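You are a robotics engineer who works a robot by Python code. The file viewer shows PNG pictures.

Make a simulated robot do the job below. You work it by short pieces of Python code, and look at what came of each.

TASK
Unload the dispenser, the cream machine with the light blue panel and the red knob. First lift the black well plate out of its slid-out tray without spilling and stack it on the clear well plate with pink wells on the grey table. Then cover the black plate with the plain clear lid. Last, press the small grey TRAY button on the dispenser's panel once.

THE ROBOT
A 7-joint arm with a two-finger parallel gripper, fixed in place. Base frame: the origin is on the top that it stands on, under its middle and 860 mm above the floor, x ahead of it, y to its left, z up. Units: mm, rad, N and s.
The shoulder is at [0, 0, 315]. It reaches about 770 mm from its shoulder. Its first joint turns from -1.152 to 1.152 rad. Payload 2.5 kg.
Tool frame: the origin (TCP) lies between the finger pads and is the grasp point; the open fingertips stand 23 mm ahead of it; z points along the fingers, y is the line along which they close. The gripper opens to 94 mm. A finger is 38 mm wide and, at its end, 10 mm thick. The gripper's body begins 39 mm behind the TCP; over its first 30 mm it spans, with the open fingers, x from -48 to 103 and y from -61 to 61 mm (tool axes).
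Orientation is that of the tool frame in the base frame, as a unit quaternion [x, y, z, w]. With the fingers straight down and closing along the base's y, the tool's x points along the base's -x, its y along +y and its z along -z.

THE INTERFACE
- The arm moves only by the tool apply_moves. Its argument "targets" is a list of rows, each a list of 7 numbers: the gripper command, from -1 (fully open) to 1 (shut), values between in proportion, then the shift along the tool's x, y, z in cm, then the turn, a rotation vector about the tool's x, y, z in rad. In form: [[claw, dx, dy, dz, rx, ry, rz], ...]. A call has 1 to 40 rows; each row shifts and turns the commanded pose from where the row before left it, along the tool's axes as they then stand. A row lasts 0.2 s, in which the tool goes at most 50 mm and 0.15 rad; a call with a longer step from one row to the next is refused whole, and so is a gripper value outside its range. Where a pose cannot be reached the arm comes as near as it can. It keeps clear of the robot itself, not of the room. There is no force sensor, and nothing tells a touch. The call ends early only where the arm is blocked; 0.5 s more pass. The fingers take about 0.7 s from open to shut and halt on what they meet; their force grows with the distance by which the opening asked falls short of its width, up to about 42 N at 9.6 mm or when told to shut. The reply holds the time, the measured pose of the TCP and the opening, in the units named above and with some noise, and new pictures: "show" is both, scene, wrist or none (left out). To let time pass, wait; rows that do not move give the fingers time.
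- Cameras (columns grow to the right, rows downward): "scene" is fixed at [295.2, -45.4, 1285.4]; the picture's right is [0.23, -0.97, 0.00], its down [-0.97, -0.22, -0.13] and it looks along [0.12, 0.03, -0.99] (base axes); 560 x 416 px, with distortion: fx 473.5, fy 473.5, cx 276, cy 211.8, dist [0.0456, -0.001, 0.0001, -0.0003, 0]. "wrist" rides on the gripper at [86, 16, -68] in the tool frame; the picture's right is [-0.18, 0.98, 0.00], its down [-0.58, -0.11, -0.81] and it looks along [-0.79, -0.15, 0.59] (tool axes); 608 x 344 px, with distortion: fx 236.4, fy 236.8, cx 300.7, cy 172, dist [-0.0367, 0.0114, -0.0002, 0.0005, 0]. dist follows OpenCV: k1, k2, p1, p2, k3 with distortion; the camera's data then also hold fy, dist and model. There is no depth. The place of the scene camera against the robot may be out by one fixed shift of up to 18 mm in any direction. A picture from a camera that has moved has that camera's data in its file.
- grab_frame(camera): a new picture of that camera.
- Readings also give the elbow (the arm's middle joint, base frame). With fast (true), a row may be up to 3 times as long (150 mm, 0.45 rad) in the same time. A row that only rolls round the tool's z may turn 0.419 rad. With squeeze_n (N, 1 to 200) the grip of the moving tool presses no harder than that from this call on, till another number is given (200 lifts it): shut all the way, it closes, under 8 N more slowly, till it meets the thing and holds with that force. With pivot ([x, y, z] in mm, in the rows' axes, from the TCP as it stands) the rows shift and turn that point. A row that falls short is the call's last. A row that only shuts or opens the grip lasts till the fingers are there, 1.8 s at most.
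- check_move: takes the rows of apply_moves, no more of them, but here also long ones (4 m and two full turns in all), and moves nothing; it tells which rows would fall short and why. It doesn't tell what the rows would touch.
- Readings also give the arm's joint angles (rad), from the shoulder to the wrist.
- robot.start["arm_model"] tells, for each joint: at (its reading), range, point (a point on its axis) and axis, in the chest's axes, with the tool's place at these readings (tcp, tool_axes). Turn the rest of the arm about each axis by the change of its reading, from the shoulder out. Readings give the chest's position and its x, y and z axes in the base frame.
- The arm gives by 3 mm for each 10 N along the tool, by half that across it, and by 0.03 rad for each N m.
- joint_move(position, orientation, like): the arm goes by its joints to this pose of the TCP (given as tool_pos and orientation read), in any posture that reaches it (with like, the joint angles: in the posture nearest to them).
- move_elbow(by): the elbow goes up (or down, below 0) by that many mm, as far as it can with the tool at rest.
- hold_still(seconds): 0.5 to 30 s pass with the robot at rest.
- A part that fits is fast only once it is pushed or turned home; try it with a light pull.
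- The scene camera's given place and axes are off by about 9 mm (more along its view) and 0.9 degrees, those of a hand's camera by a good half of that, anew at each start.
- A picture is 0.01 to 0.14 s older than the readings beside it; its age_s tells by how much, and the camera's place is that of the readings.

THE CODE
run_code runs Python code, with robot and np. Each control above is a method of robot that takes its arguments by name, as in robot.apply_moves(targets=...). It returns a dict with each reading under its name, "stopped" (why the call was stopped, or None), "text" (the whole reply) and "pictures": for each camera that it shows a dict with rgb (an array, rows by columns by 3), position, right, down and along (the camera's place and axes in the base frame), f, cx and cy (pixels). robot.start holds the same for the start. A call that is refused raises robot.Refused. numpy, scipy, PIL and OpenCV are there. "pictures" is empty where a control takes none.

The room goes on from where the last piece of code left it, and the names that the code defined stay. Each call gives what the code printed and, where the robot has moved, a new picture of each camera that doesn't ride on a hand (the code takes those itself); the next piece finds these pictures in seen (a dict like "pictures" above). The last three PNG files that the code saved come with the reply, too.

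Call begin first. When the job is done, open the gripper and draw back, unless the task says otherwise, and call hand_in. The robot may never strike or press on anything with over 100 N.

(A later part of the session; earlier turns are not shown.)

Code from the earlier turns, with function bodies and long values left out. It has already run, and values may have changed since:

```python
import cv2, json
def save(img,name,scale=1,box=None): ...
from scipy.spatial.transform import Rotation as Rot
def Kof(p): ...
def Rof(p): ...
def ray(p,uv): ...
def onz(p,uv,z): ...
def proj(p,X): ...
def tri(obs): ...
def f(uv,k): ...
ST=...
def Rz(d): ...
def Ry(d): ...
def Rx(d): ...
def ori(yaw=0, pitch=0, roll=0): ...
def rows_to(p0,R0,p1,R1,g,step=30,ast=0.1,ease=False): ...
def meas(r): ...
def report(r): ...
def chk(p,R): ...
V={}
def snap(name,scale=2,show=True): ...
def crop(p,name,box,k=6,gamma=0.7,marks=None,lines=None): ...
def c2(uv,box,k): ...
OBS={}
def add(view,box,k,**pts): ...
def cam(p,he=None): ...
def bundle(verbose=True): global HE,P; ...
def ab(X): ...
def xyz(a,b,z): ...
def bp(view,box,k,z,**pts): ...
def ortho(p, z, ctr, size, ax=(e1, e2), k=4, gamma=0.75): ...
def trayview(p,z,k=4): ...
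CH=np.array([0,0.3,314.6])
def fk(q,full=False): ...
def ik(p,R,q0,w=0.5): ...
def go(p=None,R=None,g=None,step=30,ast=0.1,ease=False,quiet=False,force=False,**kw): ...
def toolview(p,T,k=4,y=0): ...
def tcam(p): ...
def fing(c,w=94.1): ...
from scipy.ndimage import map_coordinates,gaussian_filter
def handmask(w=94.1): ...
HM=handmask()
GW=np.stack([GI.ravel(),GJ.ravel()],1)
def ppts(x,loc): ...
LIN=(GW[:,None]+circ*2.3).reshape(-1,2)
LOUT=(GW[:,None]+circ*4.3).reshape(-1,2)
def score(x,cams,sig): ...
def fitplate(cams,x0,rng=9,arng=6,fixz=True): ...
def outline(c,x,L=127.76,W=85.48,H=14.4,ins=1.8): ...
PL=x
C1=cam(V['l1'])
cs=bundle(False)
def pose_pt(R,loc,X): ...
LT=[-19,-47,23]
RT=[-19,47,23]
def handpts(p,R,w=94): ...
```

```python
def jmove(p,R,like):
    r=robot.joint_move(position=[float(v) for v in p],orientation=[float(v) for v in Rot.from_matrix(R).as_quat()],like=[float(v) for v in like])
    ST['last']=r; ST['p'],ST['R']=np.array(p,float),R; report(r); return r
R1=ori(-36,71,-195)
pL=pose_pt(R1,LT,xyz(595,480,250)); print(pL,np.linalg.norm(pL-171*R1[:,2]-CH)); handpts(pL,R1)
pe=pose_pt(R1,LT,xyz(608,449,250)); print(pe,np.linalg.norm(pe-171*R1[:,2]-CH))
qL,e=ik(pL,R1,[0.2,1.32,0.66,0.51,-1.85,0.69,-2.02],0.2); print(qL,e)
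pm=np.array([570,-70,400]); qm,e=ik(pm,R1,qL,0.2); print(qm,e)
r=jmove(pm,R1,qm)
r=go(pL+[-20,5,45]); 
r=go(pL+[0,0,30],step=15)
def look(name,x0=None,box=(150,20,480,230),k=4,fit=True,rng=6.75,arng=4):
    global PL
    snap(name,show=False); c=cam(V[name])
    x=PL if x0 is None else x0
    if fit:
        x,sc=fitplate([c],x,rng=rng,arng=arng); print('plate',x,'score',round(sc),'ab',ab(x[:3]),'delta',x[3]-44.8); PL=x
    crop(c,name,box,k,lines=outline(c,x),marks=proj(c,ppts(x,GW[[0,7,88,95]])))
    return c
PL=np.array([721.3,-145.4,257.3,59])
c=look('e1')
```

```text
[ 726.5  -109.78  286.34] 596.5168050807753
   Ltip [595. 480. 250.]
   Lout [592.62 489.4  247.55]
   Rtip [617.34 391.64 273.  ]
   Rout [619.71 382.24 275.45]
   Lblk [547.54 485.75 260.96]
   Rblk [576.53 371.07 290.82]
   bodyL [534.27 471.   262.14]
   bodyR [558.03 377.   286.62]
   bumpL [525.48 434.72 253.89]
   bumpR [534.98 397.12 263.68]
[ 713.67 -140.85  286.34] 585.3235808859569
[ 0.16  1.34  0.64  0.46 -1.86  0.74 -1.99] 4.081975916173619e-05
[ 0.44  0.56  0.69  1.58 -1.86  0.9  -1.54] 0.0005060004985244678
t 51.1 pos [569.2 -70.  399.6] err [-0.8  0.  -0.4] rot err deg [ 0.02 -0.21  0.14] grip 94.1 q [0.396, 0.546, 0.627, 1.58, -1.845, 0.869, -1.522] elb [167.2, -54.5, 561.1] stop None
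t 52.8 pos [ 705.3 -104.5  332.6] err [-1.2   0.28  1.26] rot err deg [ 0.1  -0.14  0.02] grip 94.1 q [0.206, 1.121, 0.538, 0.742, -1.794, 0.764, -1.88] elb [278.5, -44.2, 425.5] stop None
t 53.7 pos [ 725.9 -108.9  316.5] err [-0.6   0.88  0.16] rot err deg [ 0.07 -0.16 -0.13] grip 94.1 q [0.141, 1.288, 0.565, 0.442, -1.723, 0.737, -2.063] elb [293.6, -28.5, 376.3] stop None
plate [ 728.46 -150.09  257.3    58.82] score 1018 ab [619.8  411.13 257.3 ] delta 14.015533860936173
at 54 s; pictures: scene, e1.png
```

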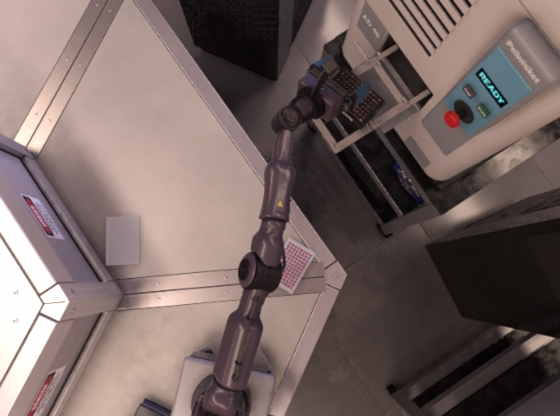

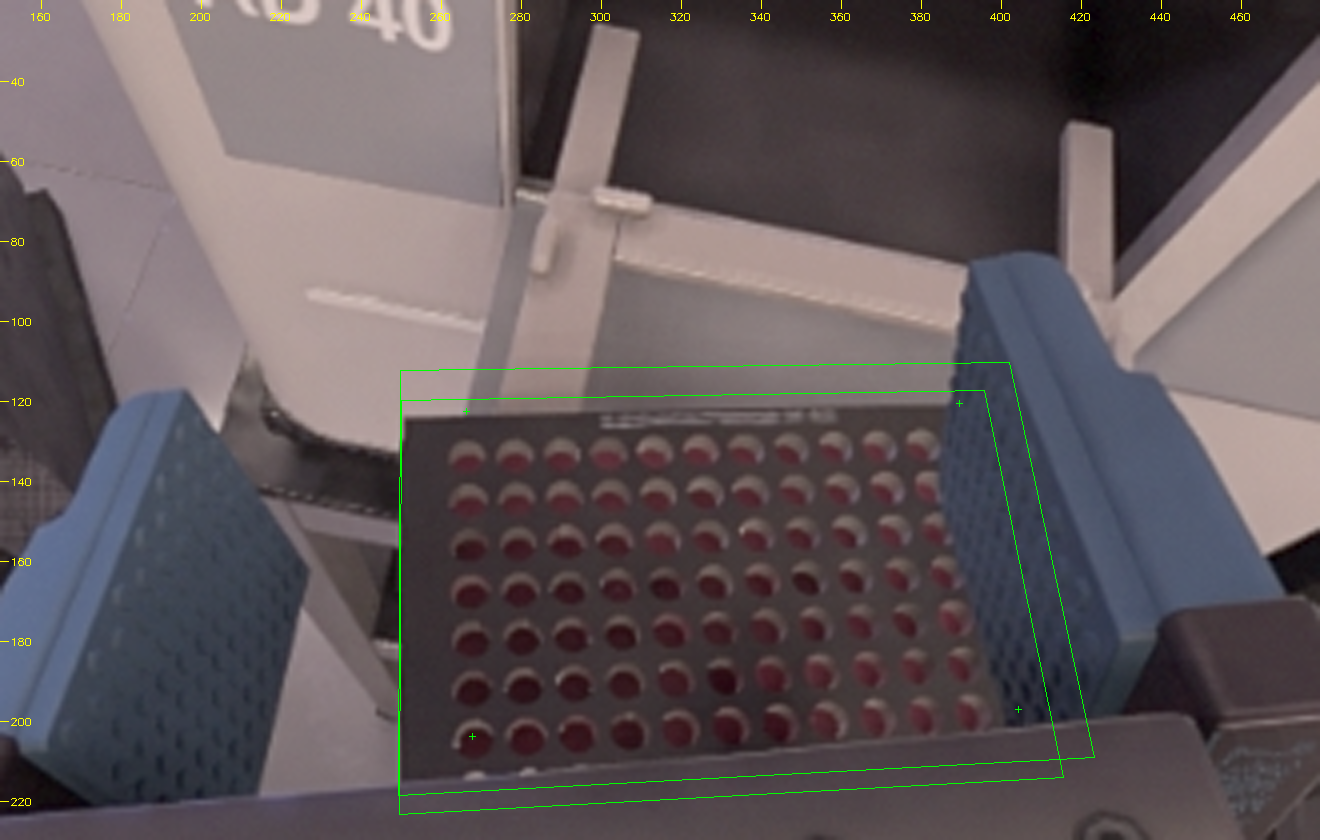

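```python
BORD=np.array([[x,s*38.8] for s in (-1,1) for x in np.linspace(-58,58,30) if not(s==-1 and abs(x)<32) ]+[[s*xx,y] for s in (-1,1) for xx in(55.5,59.5) for y in np.linspace(-38,38,20)]+[[x,-39.8] for x in np.linspace(-32,32,10)])
def score(x,cams,sig):
    tot=0
    for c in cams:
        key='g%s'%sig
        if key not in c: c[key]=gaussian_filter(c['rgb'][...,0].astype(float),sig)
        m=c.get('mask',HM)
        def vis(u): return (u[:,0]>3)&(u[:,0]<604)&(u[:,1]>3)&(u[:,1]<340)&(map_coordinates(m,u.T[::-1],order=0)==0)
        a=proj(c,ppts(x,LIN));b=proj(c,ppts(x,LOUT))
        va=map_coordinates(c[key],a.T[::-1],order=1).reshape(96,8).mean(1); vb=map_coordinates(c[key],b.T[::-1],order=1).reshape(96,8).mean(1)
        ok=vis(proj(c,ppts(x,GW)))
        if ok.sum()==0: continue
        base=np.median(vb[ok])
        tot+=np.sum((np.clip(va-vb,-8,25)-np.clip(vb-base-15,0,30))*ok)
        u=proj(c,ppts(x,BORD)); vv=map_coordinates(c[key],u.T[::-1],order=1)
        tot-=np.sum(np.clip(vv-base-8,0,20)*vis(u))
    return tot
PL=np.array([721.3,-145.4,257.3,59])
print(fitplate([cam(V['e1'])],PL,6.75,4))
r=go(pL+[0,0,10],step=8)
r=go(pL,step=4)
p,R=meas(r); print('tip',ab(p+R@LT))
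c=look('e2')
```

```text
(array([ 720.64, -145.44,  257.3 ,   58.94]), np.float64(891.3548824383915))
t 54.5 pos [ 725.9 -108.6  297.4] err [-0.6   1.18  1.06] rot err deg [ 0.07 -0.38  0.21] grip 94.1 q [0.143, 1.304, 0.532, 0.473, -1.751, 0.719, -1.99] elb [292.6, -29.0, 373.9] stop None
t 55.4 pos [ 726.  -109.7  286.7] err [-0.5   0.08  0.36] rot err deg [ 0.01 -0.03  0.22] grip 94.1 q [0.143, 1.314, 0.515, 0.483, -1.765, 0.712, -1.957] elb [291.5, -30.0, 365.8] stop None
tip [594.44 479.73 250.38]
plate [ 721.02 -146.28  257.3    58.98] score 1097 ab [611.85 408.54 257.3 ] delta 14.18496096309336
at 55 s; pictures: scene, e2.png
```

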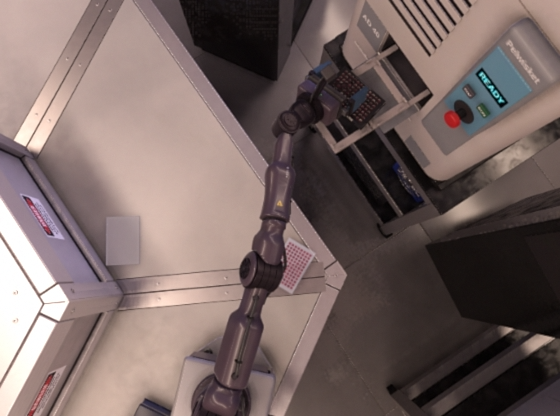

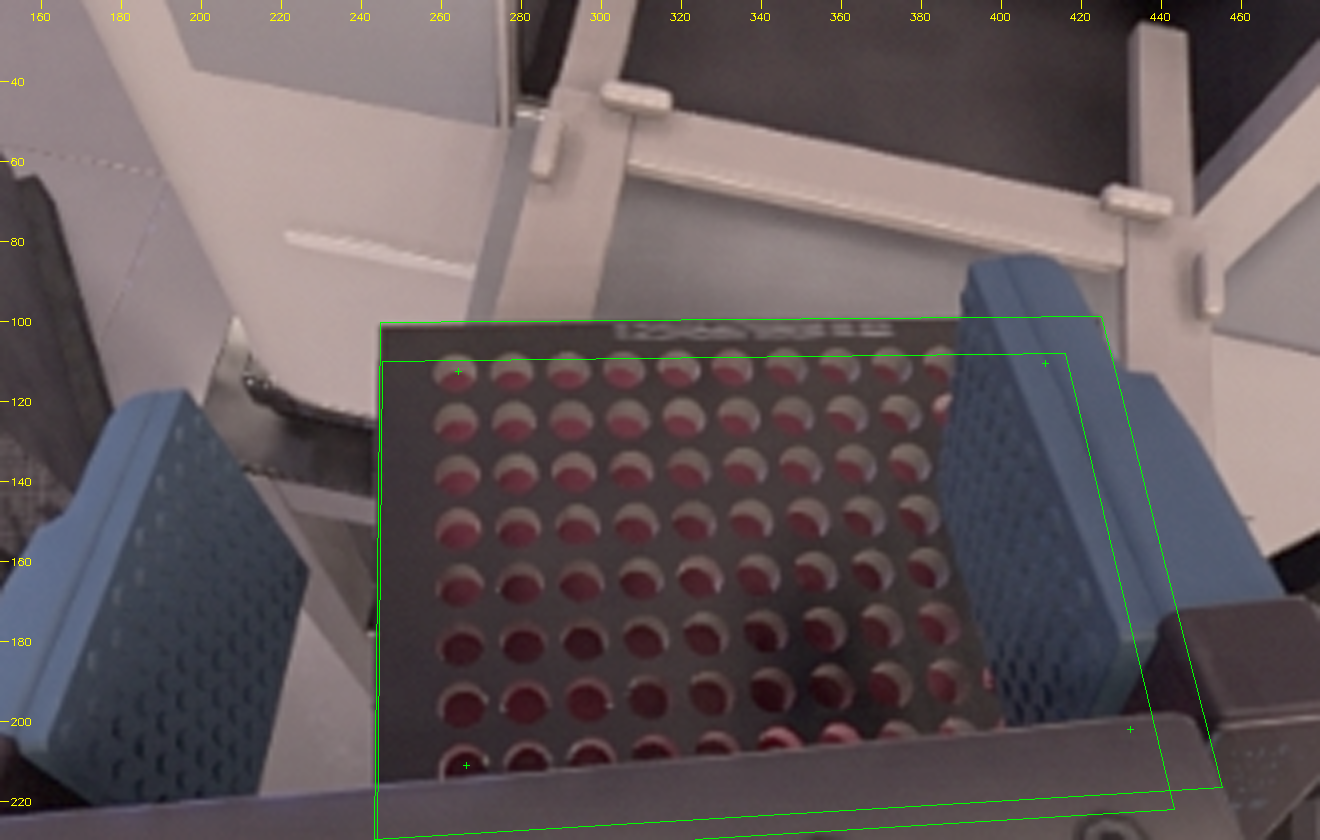

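```python
print(fitplate([c],PL,0,0,fixz=False))
def tipgo(R,loc,a,b,z,step=1.5):
    r=go(pose_pt(R,loc,xyz(a,b,z)),R,step=step,quiet=True,ast=0.03); p,Rm=meas(r); print('tip',ab(p+Rm@np.array(loc,float)),'q',r['joint angles']); return r
tipgo(R1,LT,596,472,250.3)
tipgo(R1,LT,600,464,250.3,1)
c=look('e3',x0=PL+np.r_[xyz(2,-5,0),0])
```

```text
(array([ 721.22, -146.57,  256.71,   58.97]), np.float64(1105.3279810212196))
tip [596.69 471.52 251.06] q [0.171, 1.271, 0.494, 0.572, -1.789, 0.703, -1.894]
tip [599.77 464.02 250.93] q [0.209, 1.264, 0.557, 0.607, -1.857, 0.71, -1.88]
plate [ 718.   -150.57  257.3    58.38] score 1068 ab [612.77 403.37 257.3 ] delta 13.58462814331299
at 59 s; pictures: scene, e3.png
```

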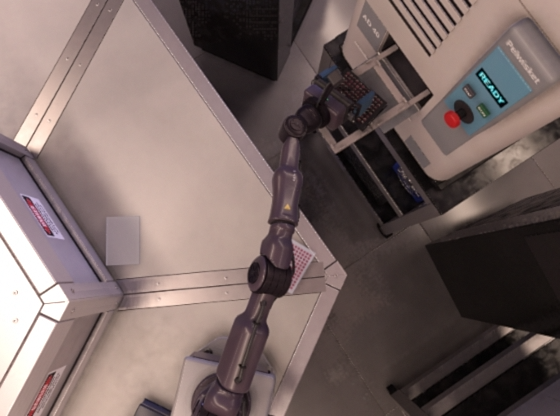

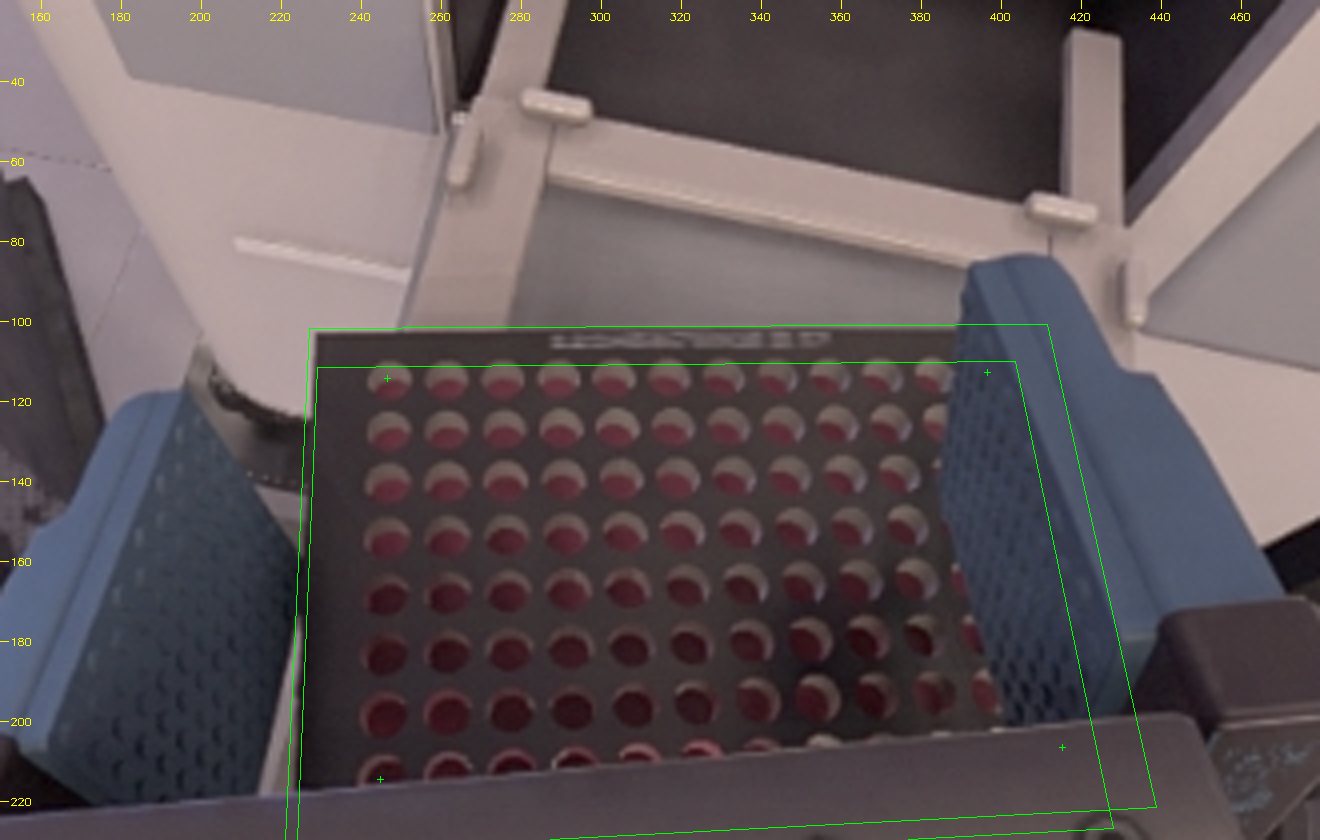

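```python
tipgo(R1,LT,604,458.5,250.3,1)
c=look('e4',x0=PL+np.r_[xyz(2.5,-5.5,0),-1])
```

```text
tip [604.25 457.89 250.23] q [0.223, 1.257, 0.55, 0.625, -1.859, 0.7, -1.871]
plate [ 714.57 -157.57  257.3    56.74] score 1110 ab [615.31 396.01 257.3 ] delta 11.936673666842424
at 61 s; pictures: scene, e4.png
```

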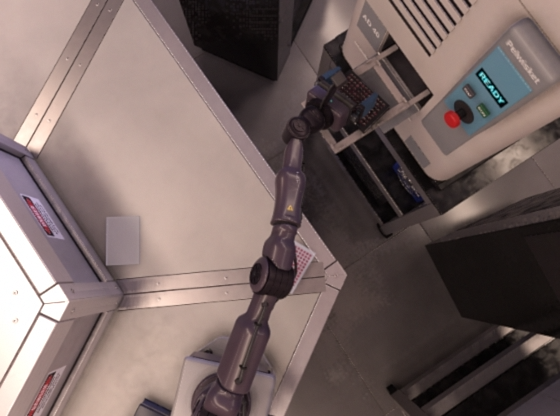

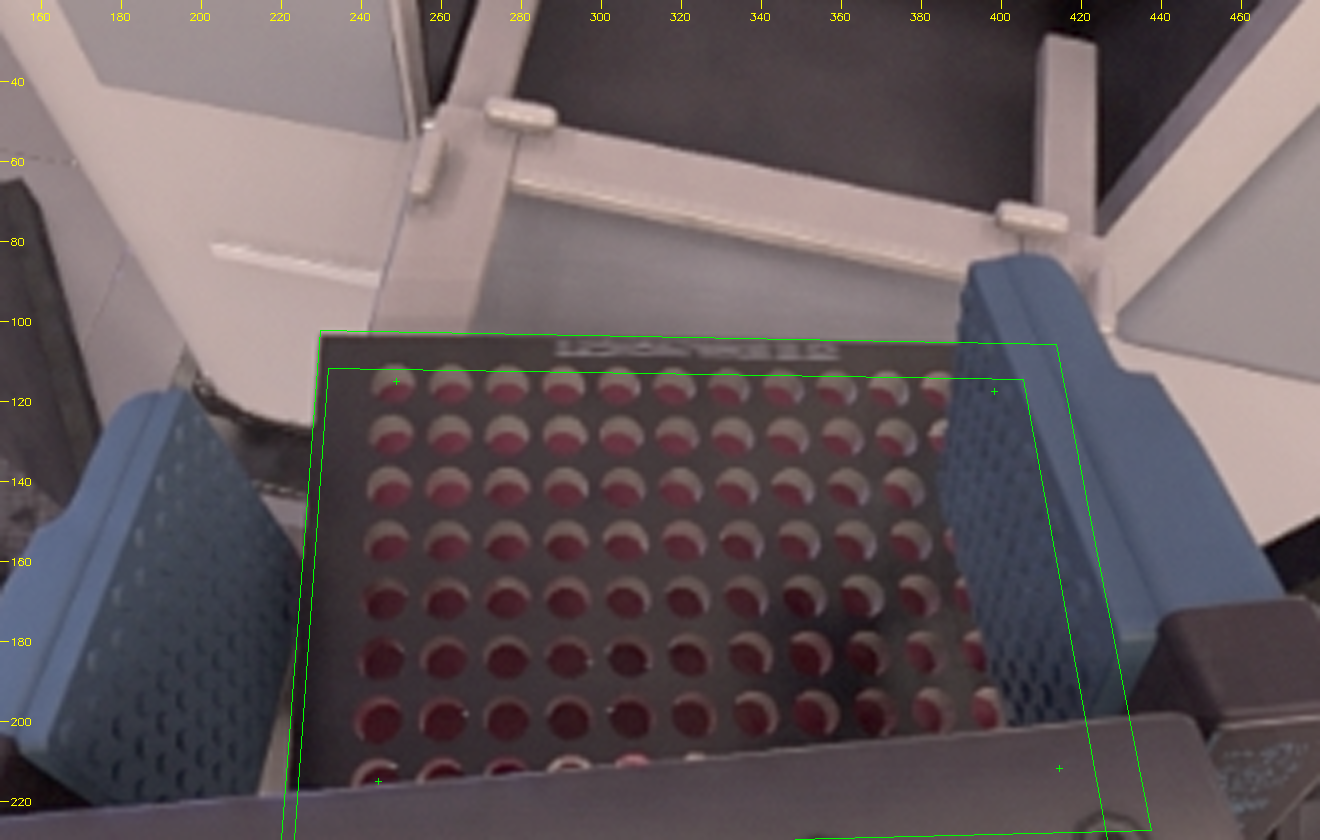

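```python
tipgo(R1,LT,610,450,250.3,1)
c=look('e5',x0=PL+np.r_[xyz(3.5,-8,0),-2])
```

```text
tip [610.15 448.79 250.83] q [0.246, 1.244, 0.541, 0.646, -1.861, 0.681, -1.861]
plate [ 709.84 -166.51  257.3    55.13] score 976 ab [618.33 386.35 257.3 ] delta 10.331797403542652
at 63 s; pictures: scene, e5.png
```

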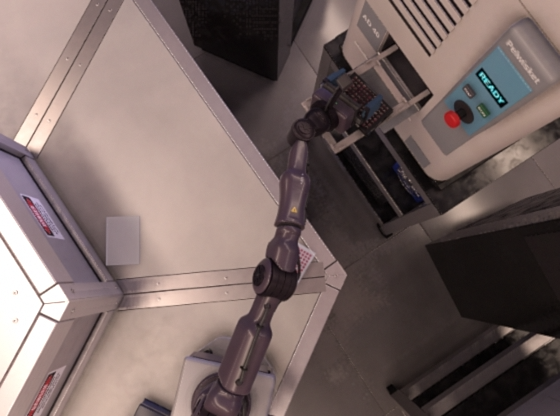

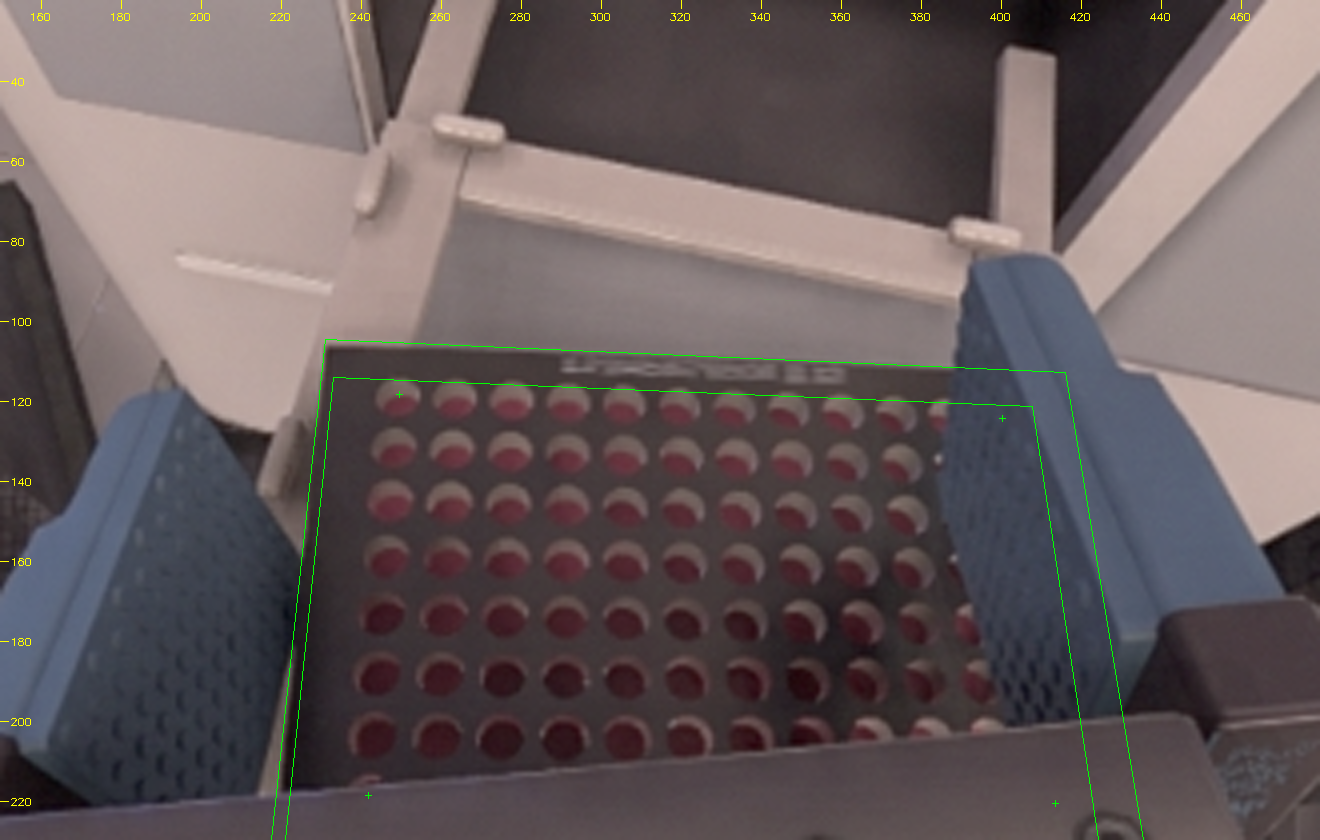

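```python
tipgo(R1,LT,608,455,252,2)
tipgo(R1,LT,606,456,285,6)
r=go([660,-130,360]); c=look('e6')
r=go([520,-110,480])
R2=ori(20,75,-168)
pH=pose_pt(R2,RT,xyz(682.3,339.5,249.5)); print(pH,np.linalg.norm(pH-171*R2[:,2]-CH)); handpts(pH,R2)
for q0 in ([0.5,1.3,0,0.5,1.2,0.8,2.0],[0.5,1.3,0,0.5,-1.9,-0.8,-1.2],[0.4,1.3,-0.5,0.5,1.8,0.8,2.0],[0.6,1.3,0.5,0.5,0.8,0.8,2.0]): print(ik(pH,R2,q0,0.2))
```

```text
tip [606.45 454.43 252.53] q [0.232, 1.251, 0.543, 0.627, -1.85, 0.689, -1.874]
tip [605.17 455.42 285.94] q [0.227, 1.213, 0.571, 0.588, -1.772, 0.71, -1.991]
t 67.1 pos [ 659.7 -130.   361. ] err [-0.3  0.   1. ] rot err deg [ 0.02 -0.21  0.14] grip 94.1 q [0.358, 0.895, 0.562, 1.105, -1.873, 0.75, -1.717] elb [235.4, -73.6, 484.0] stop None
plate [ 709.03 -165.78  257.3    55.23] score 1549 ab [617.24 386.29 257.3 ] delta 10.433969097774614
t 68.9 pos [ 518.3 -111.8  480.6] err [-1.7 -1.8  0.6] rot err deg [ 0.12 -0.22  0.2 ] grip 94.1 q [0.593, 0.274, 0.665, 1.655, -1.585, 0.693, -1.756] elb [92.0, -42.3, 598.7] stop None
[ 693.32 -210.52  282.84] 600.9735992960108
   Ltip [600.96 382.66 268.38]
   Lout [592.3  387.25 270.39]
   Rtip [682.3 339.5 249.5]
   Rout [690.95 334.91 247.49]
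   Lblk [569.5  347.73 282.41]
   Rblk [675.08 291.72 257.91]
   bodyL [570.88 328.53 277.47]
   bodyR [657.42 282.62 257.39]
   bumpL [586.19 302.12 254.45]
   bumpR [620.81 283.75 246.42]
(array([0.47, 1.39, 0.08, 0.32, 1.26, 0.79, 1.84]), np.float64(0.00018833977532409102))
(array([ 0.47,  1.39,  0.06,  0.32, -1.85, -0.79, -1.3 ]), np.float64(0.00028535964034313713))
(array([ 0.39,  1.41, -0.48,  0.32,  1.81,  0.88,  1.84]), np.float64(0.00024330020710601163))
(array([0.54, 1.41, 0.51, 0.32, 0.8 , 0.73, 1.89]), np.float64(0.0003309683108656483))
at 69 s; pictures: scene, e6.png
```

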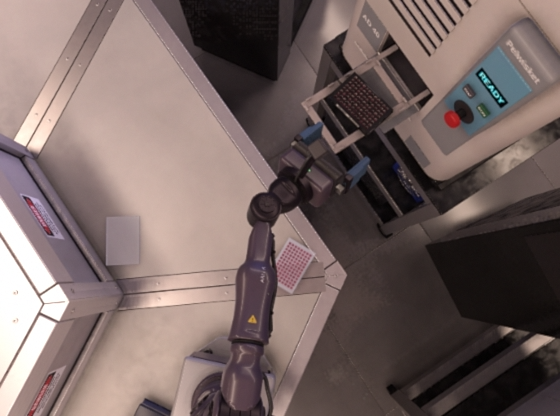

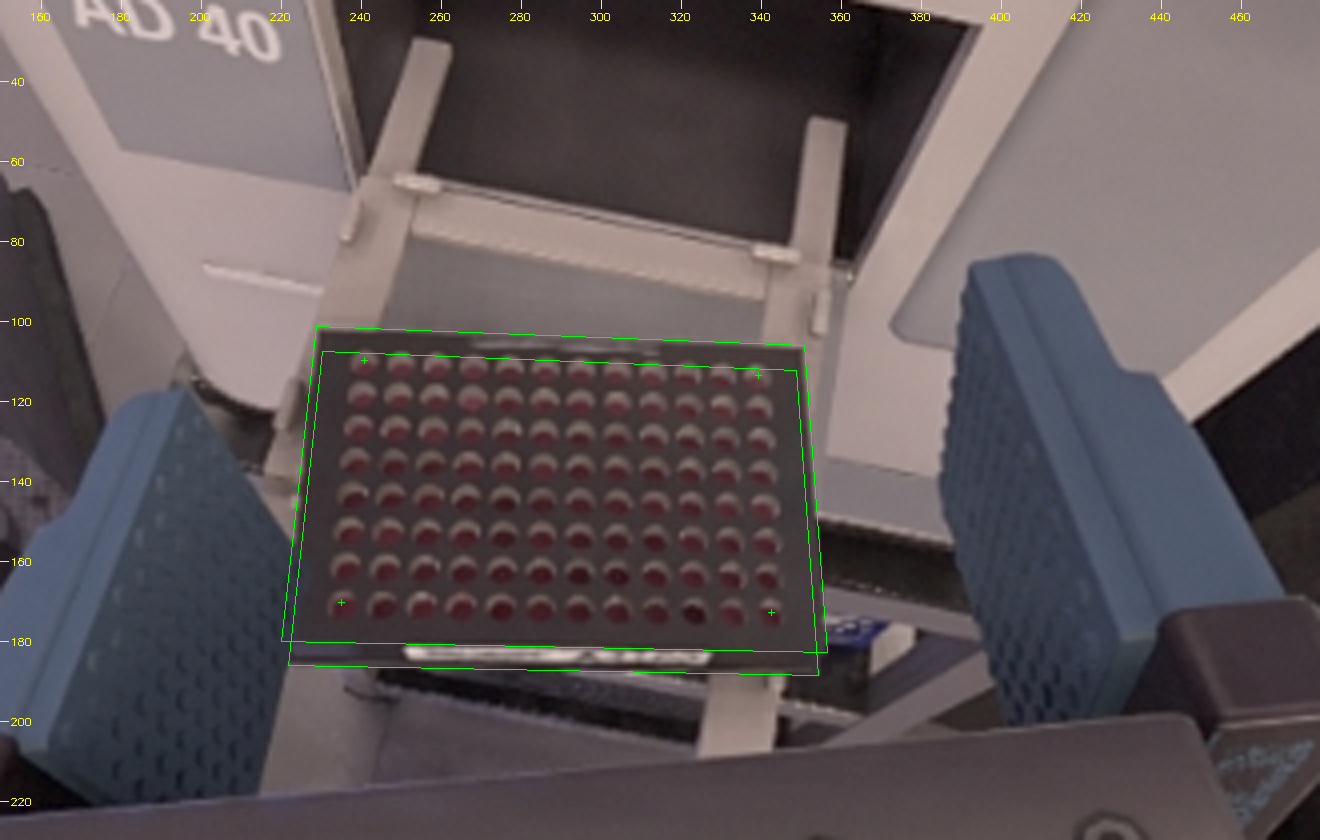

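```python
R2=ori(15,75,-168)
pH=pose_pt(R2,RT,xyz(682.3,338.5,249.5)); print(pH,np.linalg.norm(pH-171*R2[:,2]-CH))
def grasp_pose(ctr,th,d,ztip,phi=25):
    R=ori(th,90-phi,180); u=Rz(th)[:,0]
    return pose_pt(R,[-19,0,23],np.r_[(np.r_[ctr[:2],0]-d*u)[:2],ztip]),R
pg,Rg=grasp_pose(xyz(598,386,0),32,20,246); print(pg,np.linalg.norm(pg-171*Rg[:,2]-CH))
way=[(pH,R2),(pg,Rg),grasp_pose([680,-140],32,20,300),grasp_pose([560,-40],45,20,300),grasp_pose([470,110],65,20,200),grasp_pose([450,130],70,20,80),grasp_pose([450,130],70,20,3)]
for q in ([0.47,1.39,0.08,0.32,1.26,0.79,1.84],[0.47,1.39,0.06,0.32,-1.85,-0.79,-1.3]):
    for p,R in way:
        q,e=ik(p,R,q,0.2); print(q,round(e,2),fk(q,True)[2][3],fk(q,True)[2][5])
    print()
```

```text
[ 695.72 -208.88  282.84] 592.5402366474503
[ 667.44 -169.72  272.94] 593.1444154502176
[0.48 1.28 0.13 0.55 1.33 0.64 1.71] 0.0 [ 264.08 -131.47  374.95] [ 536.17 -251.63  327.11]
[0.45 1.25 0.04 0.54 1.15 0.96 1.61] 0.0 [ 264.66 -126.43  382.68] [ 536.01 -251.85  345.21]
[0.45 1.06 0.04 0.74 1.15 0.94 1.61] 0.0 [ 248.12 -117.42  438.37] [ 520.74 -239.51  399.21]
[0.51 0.62 0.17 1.54 1.3  0.94 1.14] 0.0 [174.76 -91.5  542.14] [ 427.21 -172.78  399.22]
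[0.41 0.69 0.32 1.89 1.42 0.9  0.67] 0.0 [196.95 -75.79 529.45] [390.63 -60.19 299.22]
[0.38 1.03 0.31 1.82 1.46 0.87 0.36] 0.0 [254.68 -91.5  446.71] [385.77 -46.46 179.22]
[0.36 1.27 0.29 1.67 1.48 0.86 0.25] 0.0 [277.92 -96.4  379.05] [385.77 -46.46 102.22]

[ 0.47  1.28  0.11  0.55 -1.78 -0.65 -1.43] 0.0 [ 264.67 -130.22  375.09] [ 536.18 -251.64  327.12]
[ 0.44  1.25  0.01  0.54 -1.97 -0.96 -1.53] 0.0 [ 265.23 -125.23  382.7 ] [ 536.01 -251.85  345.22]
[ 0.44  1.06  0.02  0.74 -1.97 -0.95 -1.54] 0.0 [ 248.94 -115.64  438.41] [ 520.75 -239.52  399.22]
[ 0.49  0.62  0.14  1.54 -1.82 -0.96 -2.  ] 0.0 [176.06 -88.15 542.46] [ 427.22 -172.79  399.22]
[ 0.38  0.68  0.28  1.89 -1.71 -0.91 -2.47] 0.0 [197.72 -71.09 530.36] [390.64 -60.2  299.22]
[ 0.35  1.02  0.28  1.82 -1.66 -0.89 -2.78] 0.0 [255.87 -85.93 448.15] [385.78 -46.47 179.22]
[ 0.34  1.26  0.26  1.67 -1.64 -0.88 -2.89] 0.0 [279.41 -90.92 380.55] [385.78 -46.47 102.22]
at 69 s; pictures: none, as the robot has not moved
```

```python
pm=np.array([530,-120,470]); qm,e=ik(pm,R2,[0.48,0.5,0.13,1.6,1.33,0.64,1.71],0.2); print(qm,e)
r=jmove(pm,R2,qm)
r=go([630,-185,360])
r=go(pH+[0,0,30],step=15)
c=look('f1',box=(150,0,480,230))
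```

```text
[0.53 0.3  0.14 1.63 1.57 0.62 1.53] 0.00024319940287201164
t 73.6 pos [ 530.  -120.2  470. ] err [ 0.  -0.2  0. ] rot err deg [0.09 0.06 0.26] grip 94.1 q [0.552, 0.302, 0.168, 1.628, 1.564, 0.614, 1.534] elb [101.3, -54.5, 595.4] stop None
t 75.2 pos [ 630.3 -183.6  359.1] err [ 0.3  1.4 -0.9] rot err deg [-0.09  0.2   0.29] grip 94.1 q [0.534, 0.824, 0.148, 1.168, 1.569, 0.634, 1.438] elb [207.0, -117.9, 499.3] stop None
t 76.7 pos [ 697.3 -208.6  312. ] err [ 1.58  0.28 -0.84] rot err deg [-0.09  0.11  0.28] grip 94.1 q [0.443, 1.243, 0.016, 0.511, 1.363, 0.688, 1.81] elb [269.9, -125.4, 387.5] stop None
plate [ 706.73 -160.26  257.3    55.39] score 258 ab [611.7  388.55 257.3 ] delta 10.588924906708229
at 77 s; pictures: scene, f1.png
```

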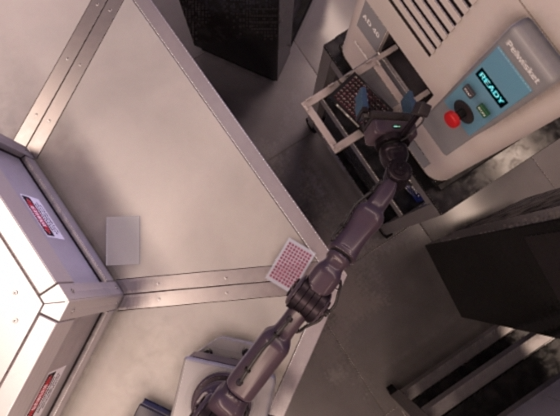

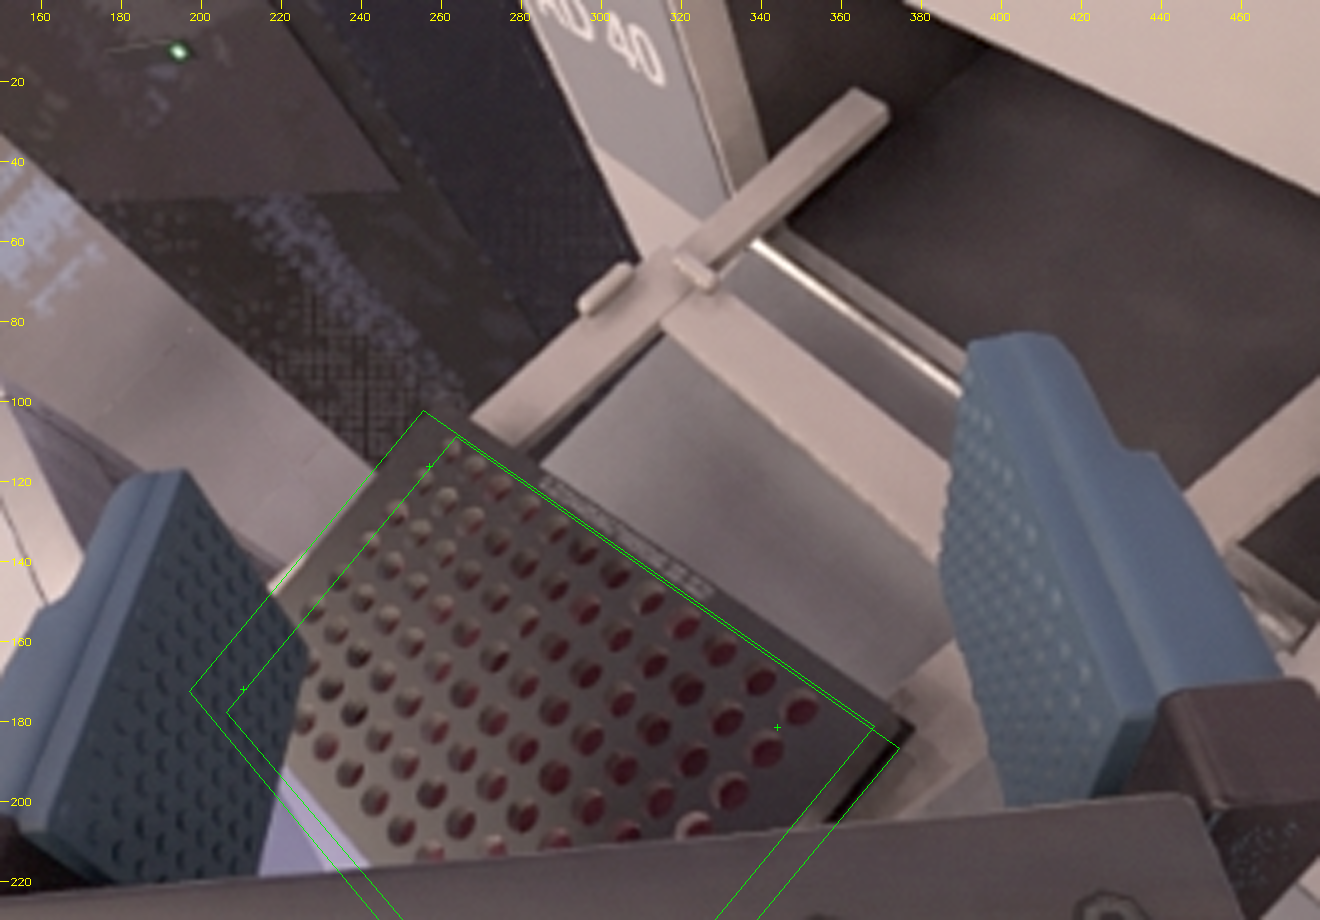

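```python
ang=np.linspace(0,2*np.pi,12,endpoint=False); circ=np.stack([np.cos(ang),np.sin(ang)],1)
RIN=(GW[:,None]+circ*2.6).reshape(-1,2); ROUT=(GW[:,None]+circ*4.1).reshape(-1,2); ROUT2=(GW[:,None]+np.roll(circ,1,0)*4.1).reshape(-1,2)
ED=np.array([[x,s*40.7,0,s] for s in(-1,1) for x in np.linspace(-58,58,40)]+[[s*61.7,y,s,0] for s in (-1,1) for y in np.linspace(-37,37,26)])
EIN=ED[:,:2]-1.2*ED[:,2:]; EOUT=ED[:,:2]+1.2*ED[:,2:]
ALL=np.vstack([RIN,ROUT,EIN,EOUT]); nR=len(RIN); nE=len(ED)
def score(x,cams,sig):
    tot=0
    for c in cams:
        if 'gs' not in c: c['gs']=cv2.GaussianBlur(c['rgb'].astype(np.float32),(0,0),0.5)
        m=c.get('mask',HM)
        u=proj(c,ppts(x,ALL)).astype(np.float32)
        val=np.stack([map_coordinates(c['gs'][...,k],u.T[::-1],order=1) for k in (0,1)],1)
        ok=(u[:,0]>2)&(u[:,0]<605)&(u[:,1]>2)&(u[:,1]<341)&(map_coordinates(m,u.T[::-1],order=0)==0)
        vi,vo=val[:nR],val[nR:2*nR]; vo2=np.roll(vo.reshape(96,12,2),2,1).reshape(-1,2)
        d=np.minimum(np.linalg.norm(vi-vo,axis=1),25)-np.minimum(np.linalg.norm(vo-vo2,axis=1),25)
        tot+=np.sum(d*(ok[:nR]&ok[nR:2*nR]))/12
        ei,eo=val[2*nR:2*nR+nE],val[2*nR+nE:]
        tot+=np.sum(np.minimum(np.linalg.norm(ei-eo,axis=1),25)*(ok[2*nR:2*nR+nE]&ok[2*nR+nE:]))/5
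    return tot
for v in ['e5','e6','f1']:
    x,sc=fitplate([cam(V[v])],[709.5,-166,257.3,55.2],9,2); print(v,x,sc,ab(x[:3]))
PL=x
c=cam(V['f1']); crop(c,'c1',(150,60,480,230),4,lines=outline(c,x),marks=proj(c,ppts(x,GW)))
```

```text
e5 [ 709.74 -166.48  257.3    55.52] 1187.0640869140625 [618.24 386.31 257.3 ]
e6 [ 708.94 -165.77  257.3    55.29] 1806.8851318359375 [617.17 386.23 257.3 ]
f1 [ 710.5  -164.    257.3    55.24] 1173.9339599609375 [617.01 388.59 257.3 ]
at 77 s; pictures: c1.png
```

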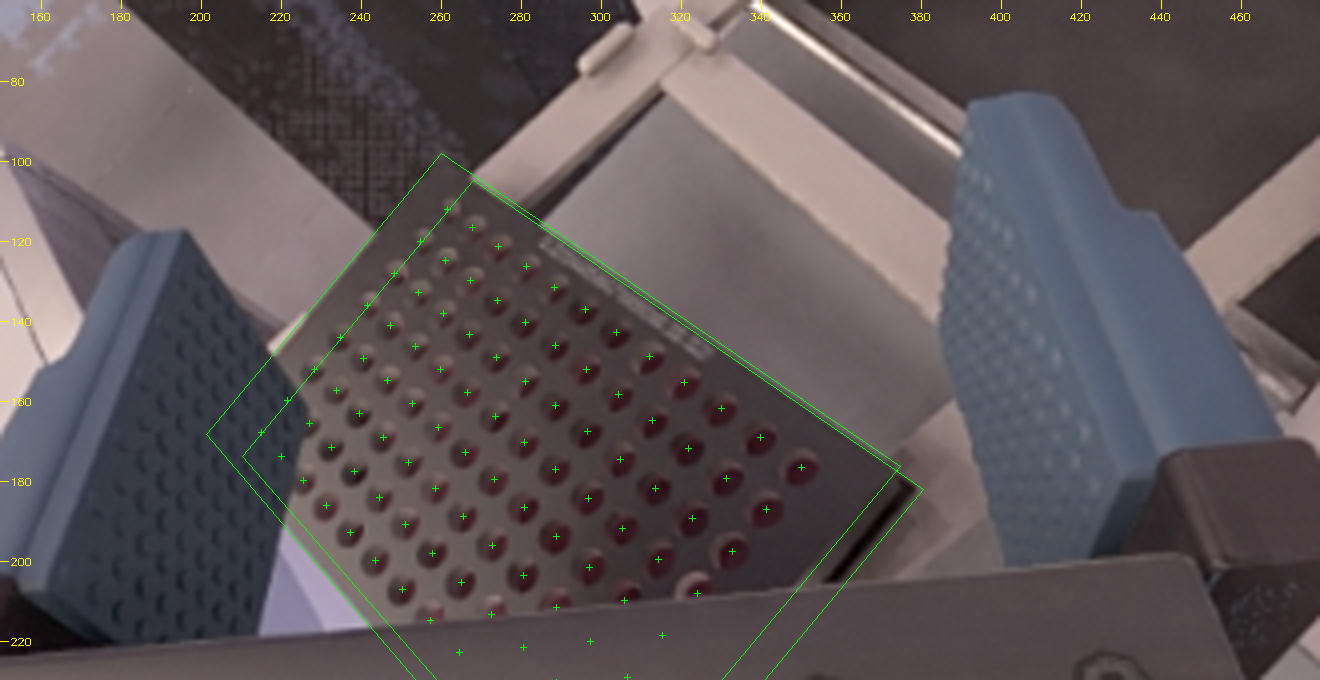

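```python
tipgo(R2,RT,682,341,262,5)
tipgo(R2,RT,682,341,250,3)
print(fitplate([cam(snap('f2',show=False))],PL,2.25,0,fixz=False))
c=look('f2',box=(150,0,480,230))
tipgo(R2,RT,674,341,250,1.5)
tipgo(R2,RT,664,337.5,250,1.2)
c=look('f3',x0=PL+np.r_[xyz(-4,0,0),-4],box=(150,0,480,230))
```

```text
tip [681.12 341.64 262.86] q [0.445, 1.267, 0.038, 0.52, 1.382, 0.672, 1.759]
tip [682.17 341.7  250.32] q [0.449, 1.29, 0.052, 0.518, 1.393, 0.667, 1.73]
(array([ 709.23, -164.67,  258.49,   55.26]), np.float64(934.87744140625))
plate [ 709.82 -163.82  257.3    55.22] score 855 ab [616.4  388.24 257.3 ] delta 10.424398693222486
tip [673.7  341.99 249.92] q [0.459, 1.23, 0.094, 0.639, 1.435, 0.641, 1.634]
tip [664.91 338.81 249.73] q [0.483, 1.162, 0.141, 0.78, 1.489, 0.618, 1.52]
plate [ 710.12 -160.23  257.3    52.95] score 1251 ab [614.07 390.98 257.3 ] delta 8.151860792890488
at 83 s; pictures: scene, f2.png, f3.png
```

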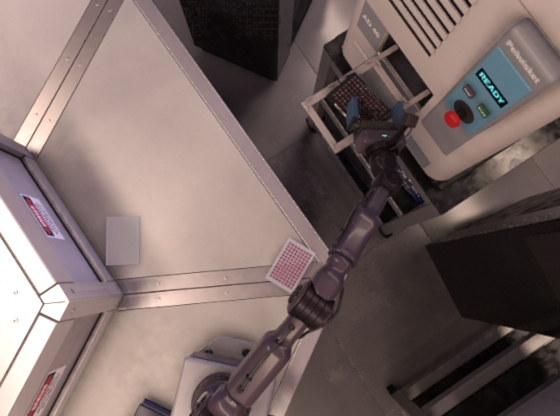

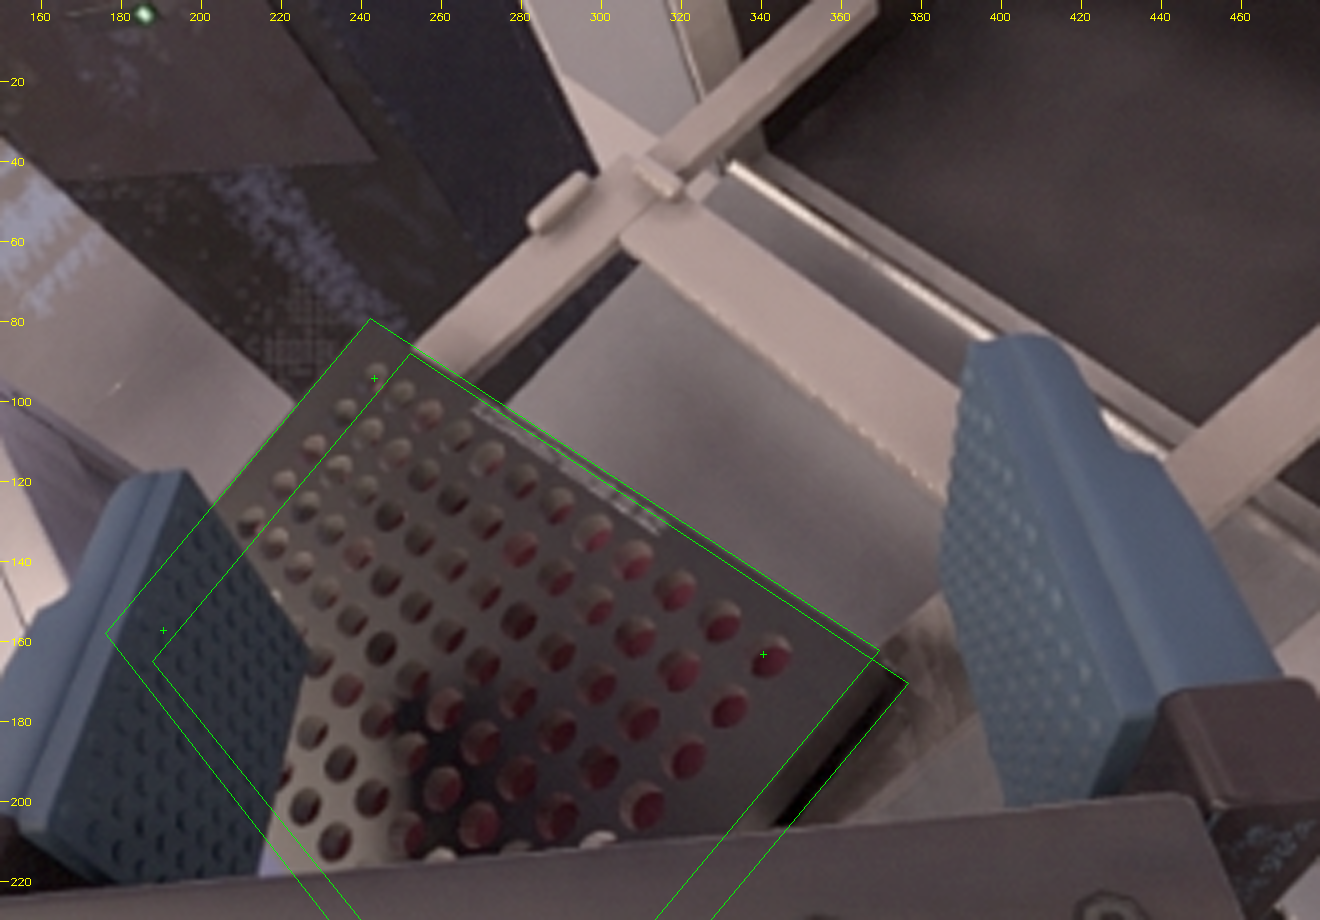

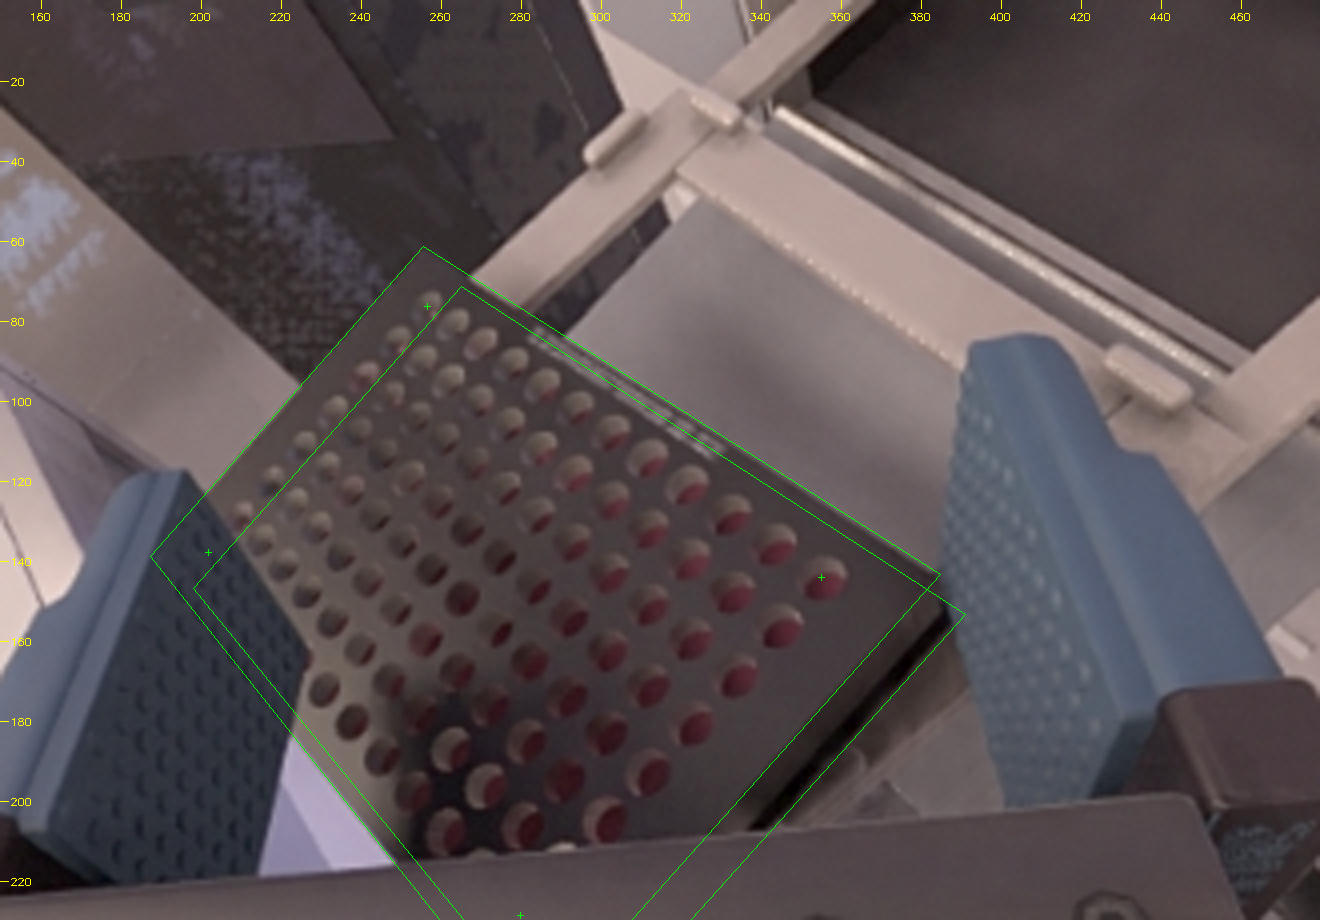

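```python
def corner(x,sx,sy,L=61.7,W=40.7): return ppts(x,[[sx*L,sy*W]])[0]
def hookpose(BR,psi,e=12,gap=0,z=250,phi=15,roll=12):
    R=ori(psi,90-phi,-180+roll); zh=Rz(psi)[:,0]; n=Rz(psi)[:,1]
    t=BR+e*zh-gap*n; t[2]=z
    return pose_pt(R,RT,t),R
BR=corner(PL,-1,-1); print(ab(BR))
for da,db in [(0,0),(-10,-3),(-20,-6),(-30,-9)]:
    print(da,[ (psi,round(np.linalg.norm((lambda p,R:p-171*R[:,2]-CH)(*hookpose(BR+xyz(da,db,0),psi))),1)) for psi in (20,23,26,29,32,35,38)])
```

```text
[663.1  335.67 257.3 ]
0 [(20, np.float64(590.0)), (23, np.float64(594.9)), (26, np.float64(600.4)), (29, np.float64(606.3)), (32, np.float64(612.6)), (35, np.float64(619.3)), (38, np.float64(626.4))]
-10 [(20, np.float64(579.5)), (23, np.float64(584.5)), (26, np.float64(589.9)), (29, np.float64(595.8)), (32, np.float64(602.1)), (35, np.float64(608.8)), (38, np.float64(615.9))]
-20 [(20, np.float64(569.1)), (23, np.float64(574.1)), (26, np.float64(579.5)), (29, np.float64(585.4)), (32, np.float64(591.7)), (35, np.float64(598.4)), (38, np.float64(605.5))]
-30 [(20, np.float64(558.7)), (23, np.float64(563.6)), (26, np.float64(569.1)), (29, np.float64(574.9)), (32, np.float64(581.3)), (35, np.float64(588.0)), (38, np.float64(595.0))]
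at 83 s; pictures: none, as the robot has not moved
```

```python
tipgo(R2,RT,669,337,250,1.5)
p,R=hookpose(BR,22,gap=4); r=go(p,R,step=2,ast=0.03)
p,R=hookpose(BR,23,gap=0); r=go(p,R,step=1.2,ast=0.03)
p,R=hookpose(BR+xyz(-10,-2.5,0),27); r=go(p,R,step=1.2,ast=0.03)
c=look('f4',x0=PL+np.r_[xyz(-4.5,0,0),-5],box=(150,0,480,230))
print(ab(corner(PL,-1,-1)),ab(meas(r)[0]+meas(r)[1]@RT))
```

```text
tip [668.97 336.63 250.22] q [0.478, 1.192, 0.122, 0.721, 1.461, 0.634, 1.569]
t 85.1 pos [ 687.5 -201.   283.5] err [-1.02 -1.18  0.16] rot err deg [-0.1   0.14 -0.06] grip 94.1 q [0.468, 1.314, 0.056, 0.469, 1.349, 0.801, 1.74] elb [268.2, -132.6, 364.9] stop None
t 86.2 pos [ 686.6 -196.8  284.4] err [ 0.24 -0.36  1.06] rot err deg [-0.1   0.06 -0.06] grip 94.1 q [0.471, 1.304, 0.065, 0.49, 1.351, 0.815, 1.723] elb [263.4, -130.5, 365.2] stop None
t 88.8 pos [ 675.  -192.   282.8] err [ 0.03  0.52 -0.54] rot err deg [-0.03 -0.04 -0.41] grip 94.1 q [0.496, 1.253, 0.094, 0.595, 1.361, 0.871, 1.639] elb [261.8, -138.3, 383.3] stop None
plate [ 706.19 -154.55  257.3    48.6 ] score 1580 ab [607.27 392.19 257.3 ] delta 3.804207243264983
[651.97 333.32 257.3 ] [656.46 344.68 249.5 ]
at 89 s; pictures: scene, f4.png
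```

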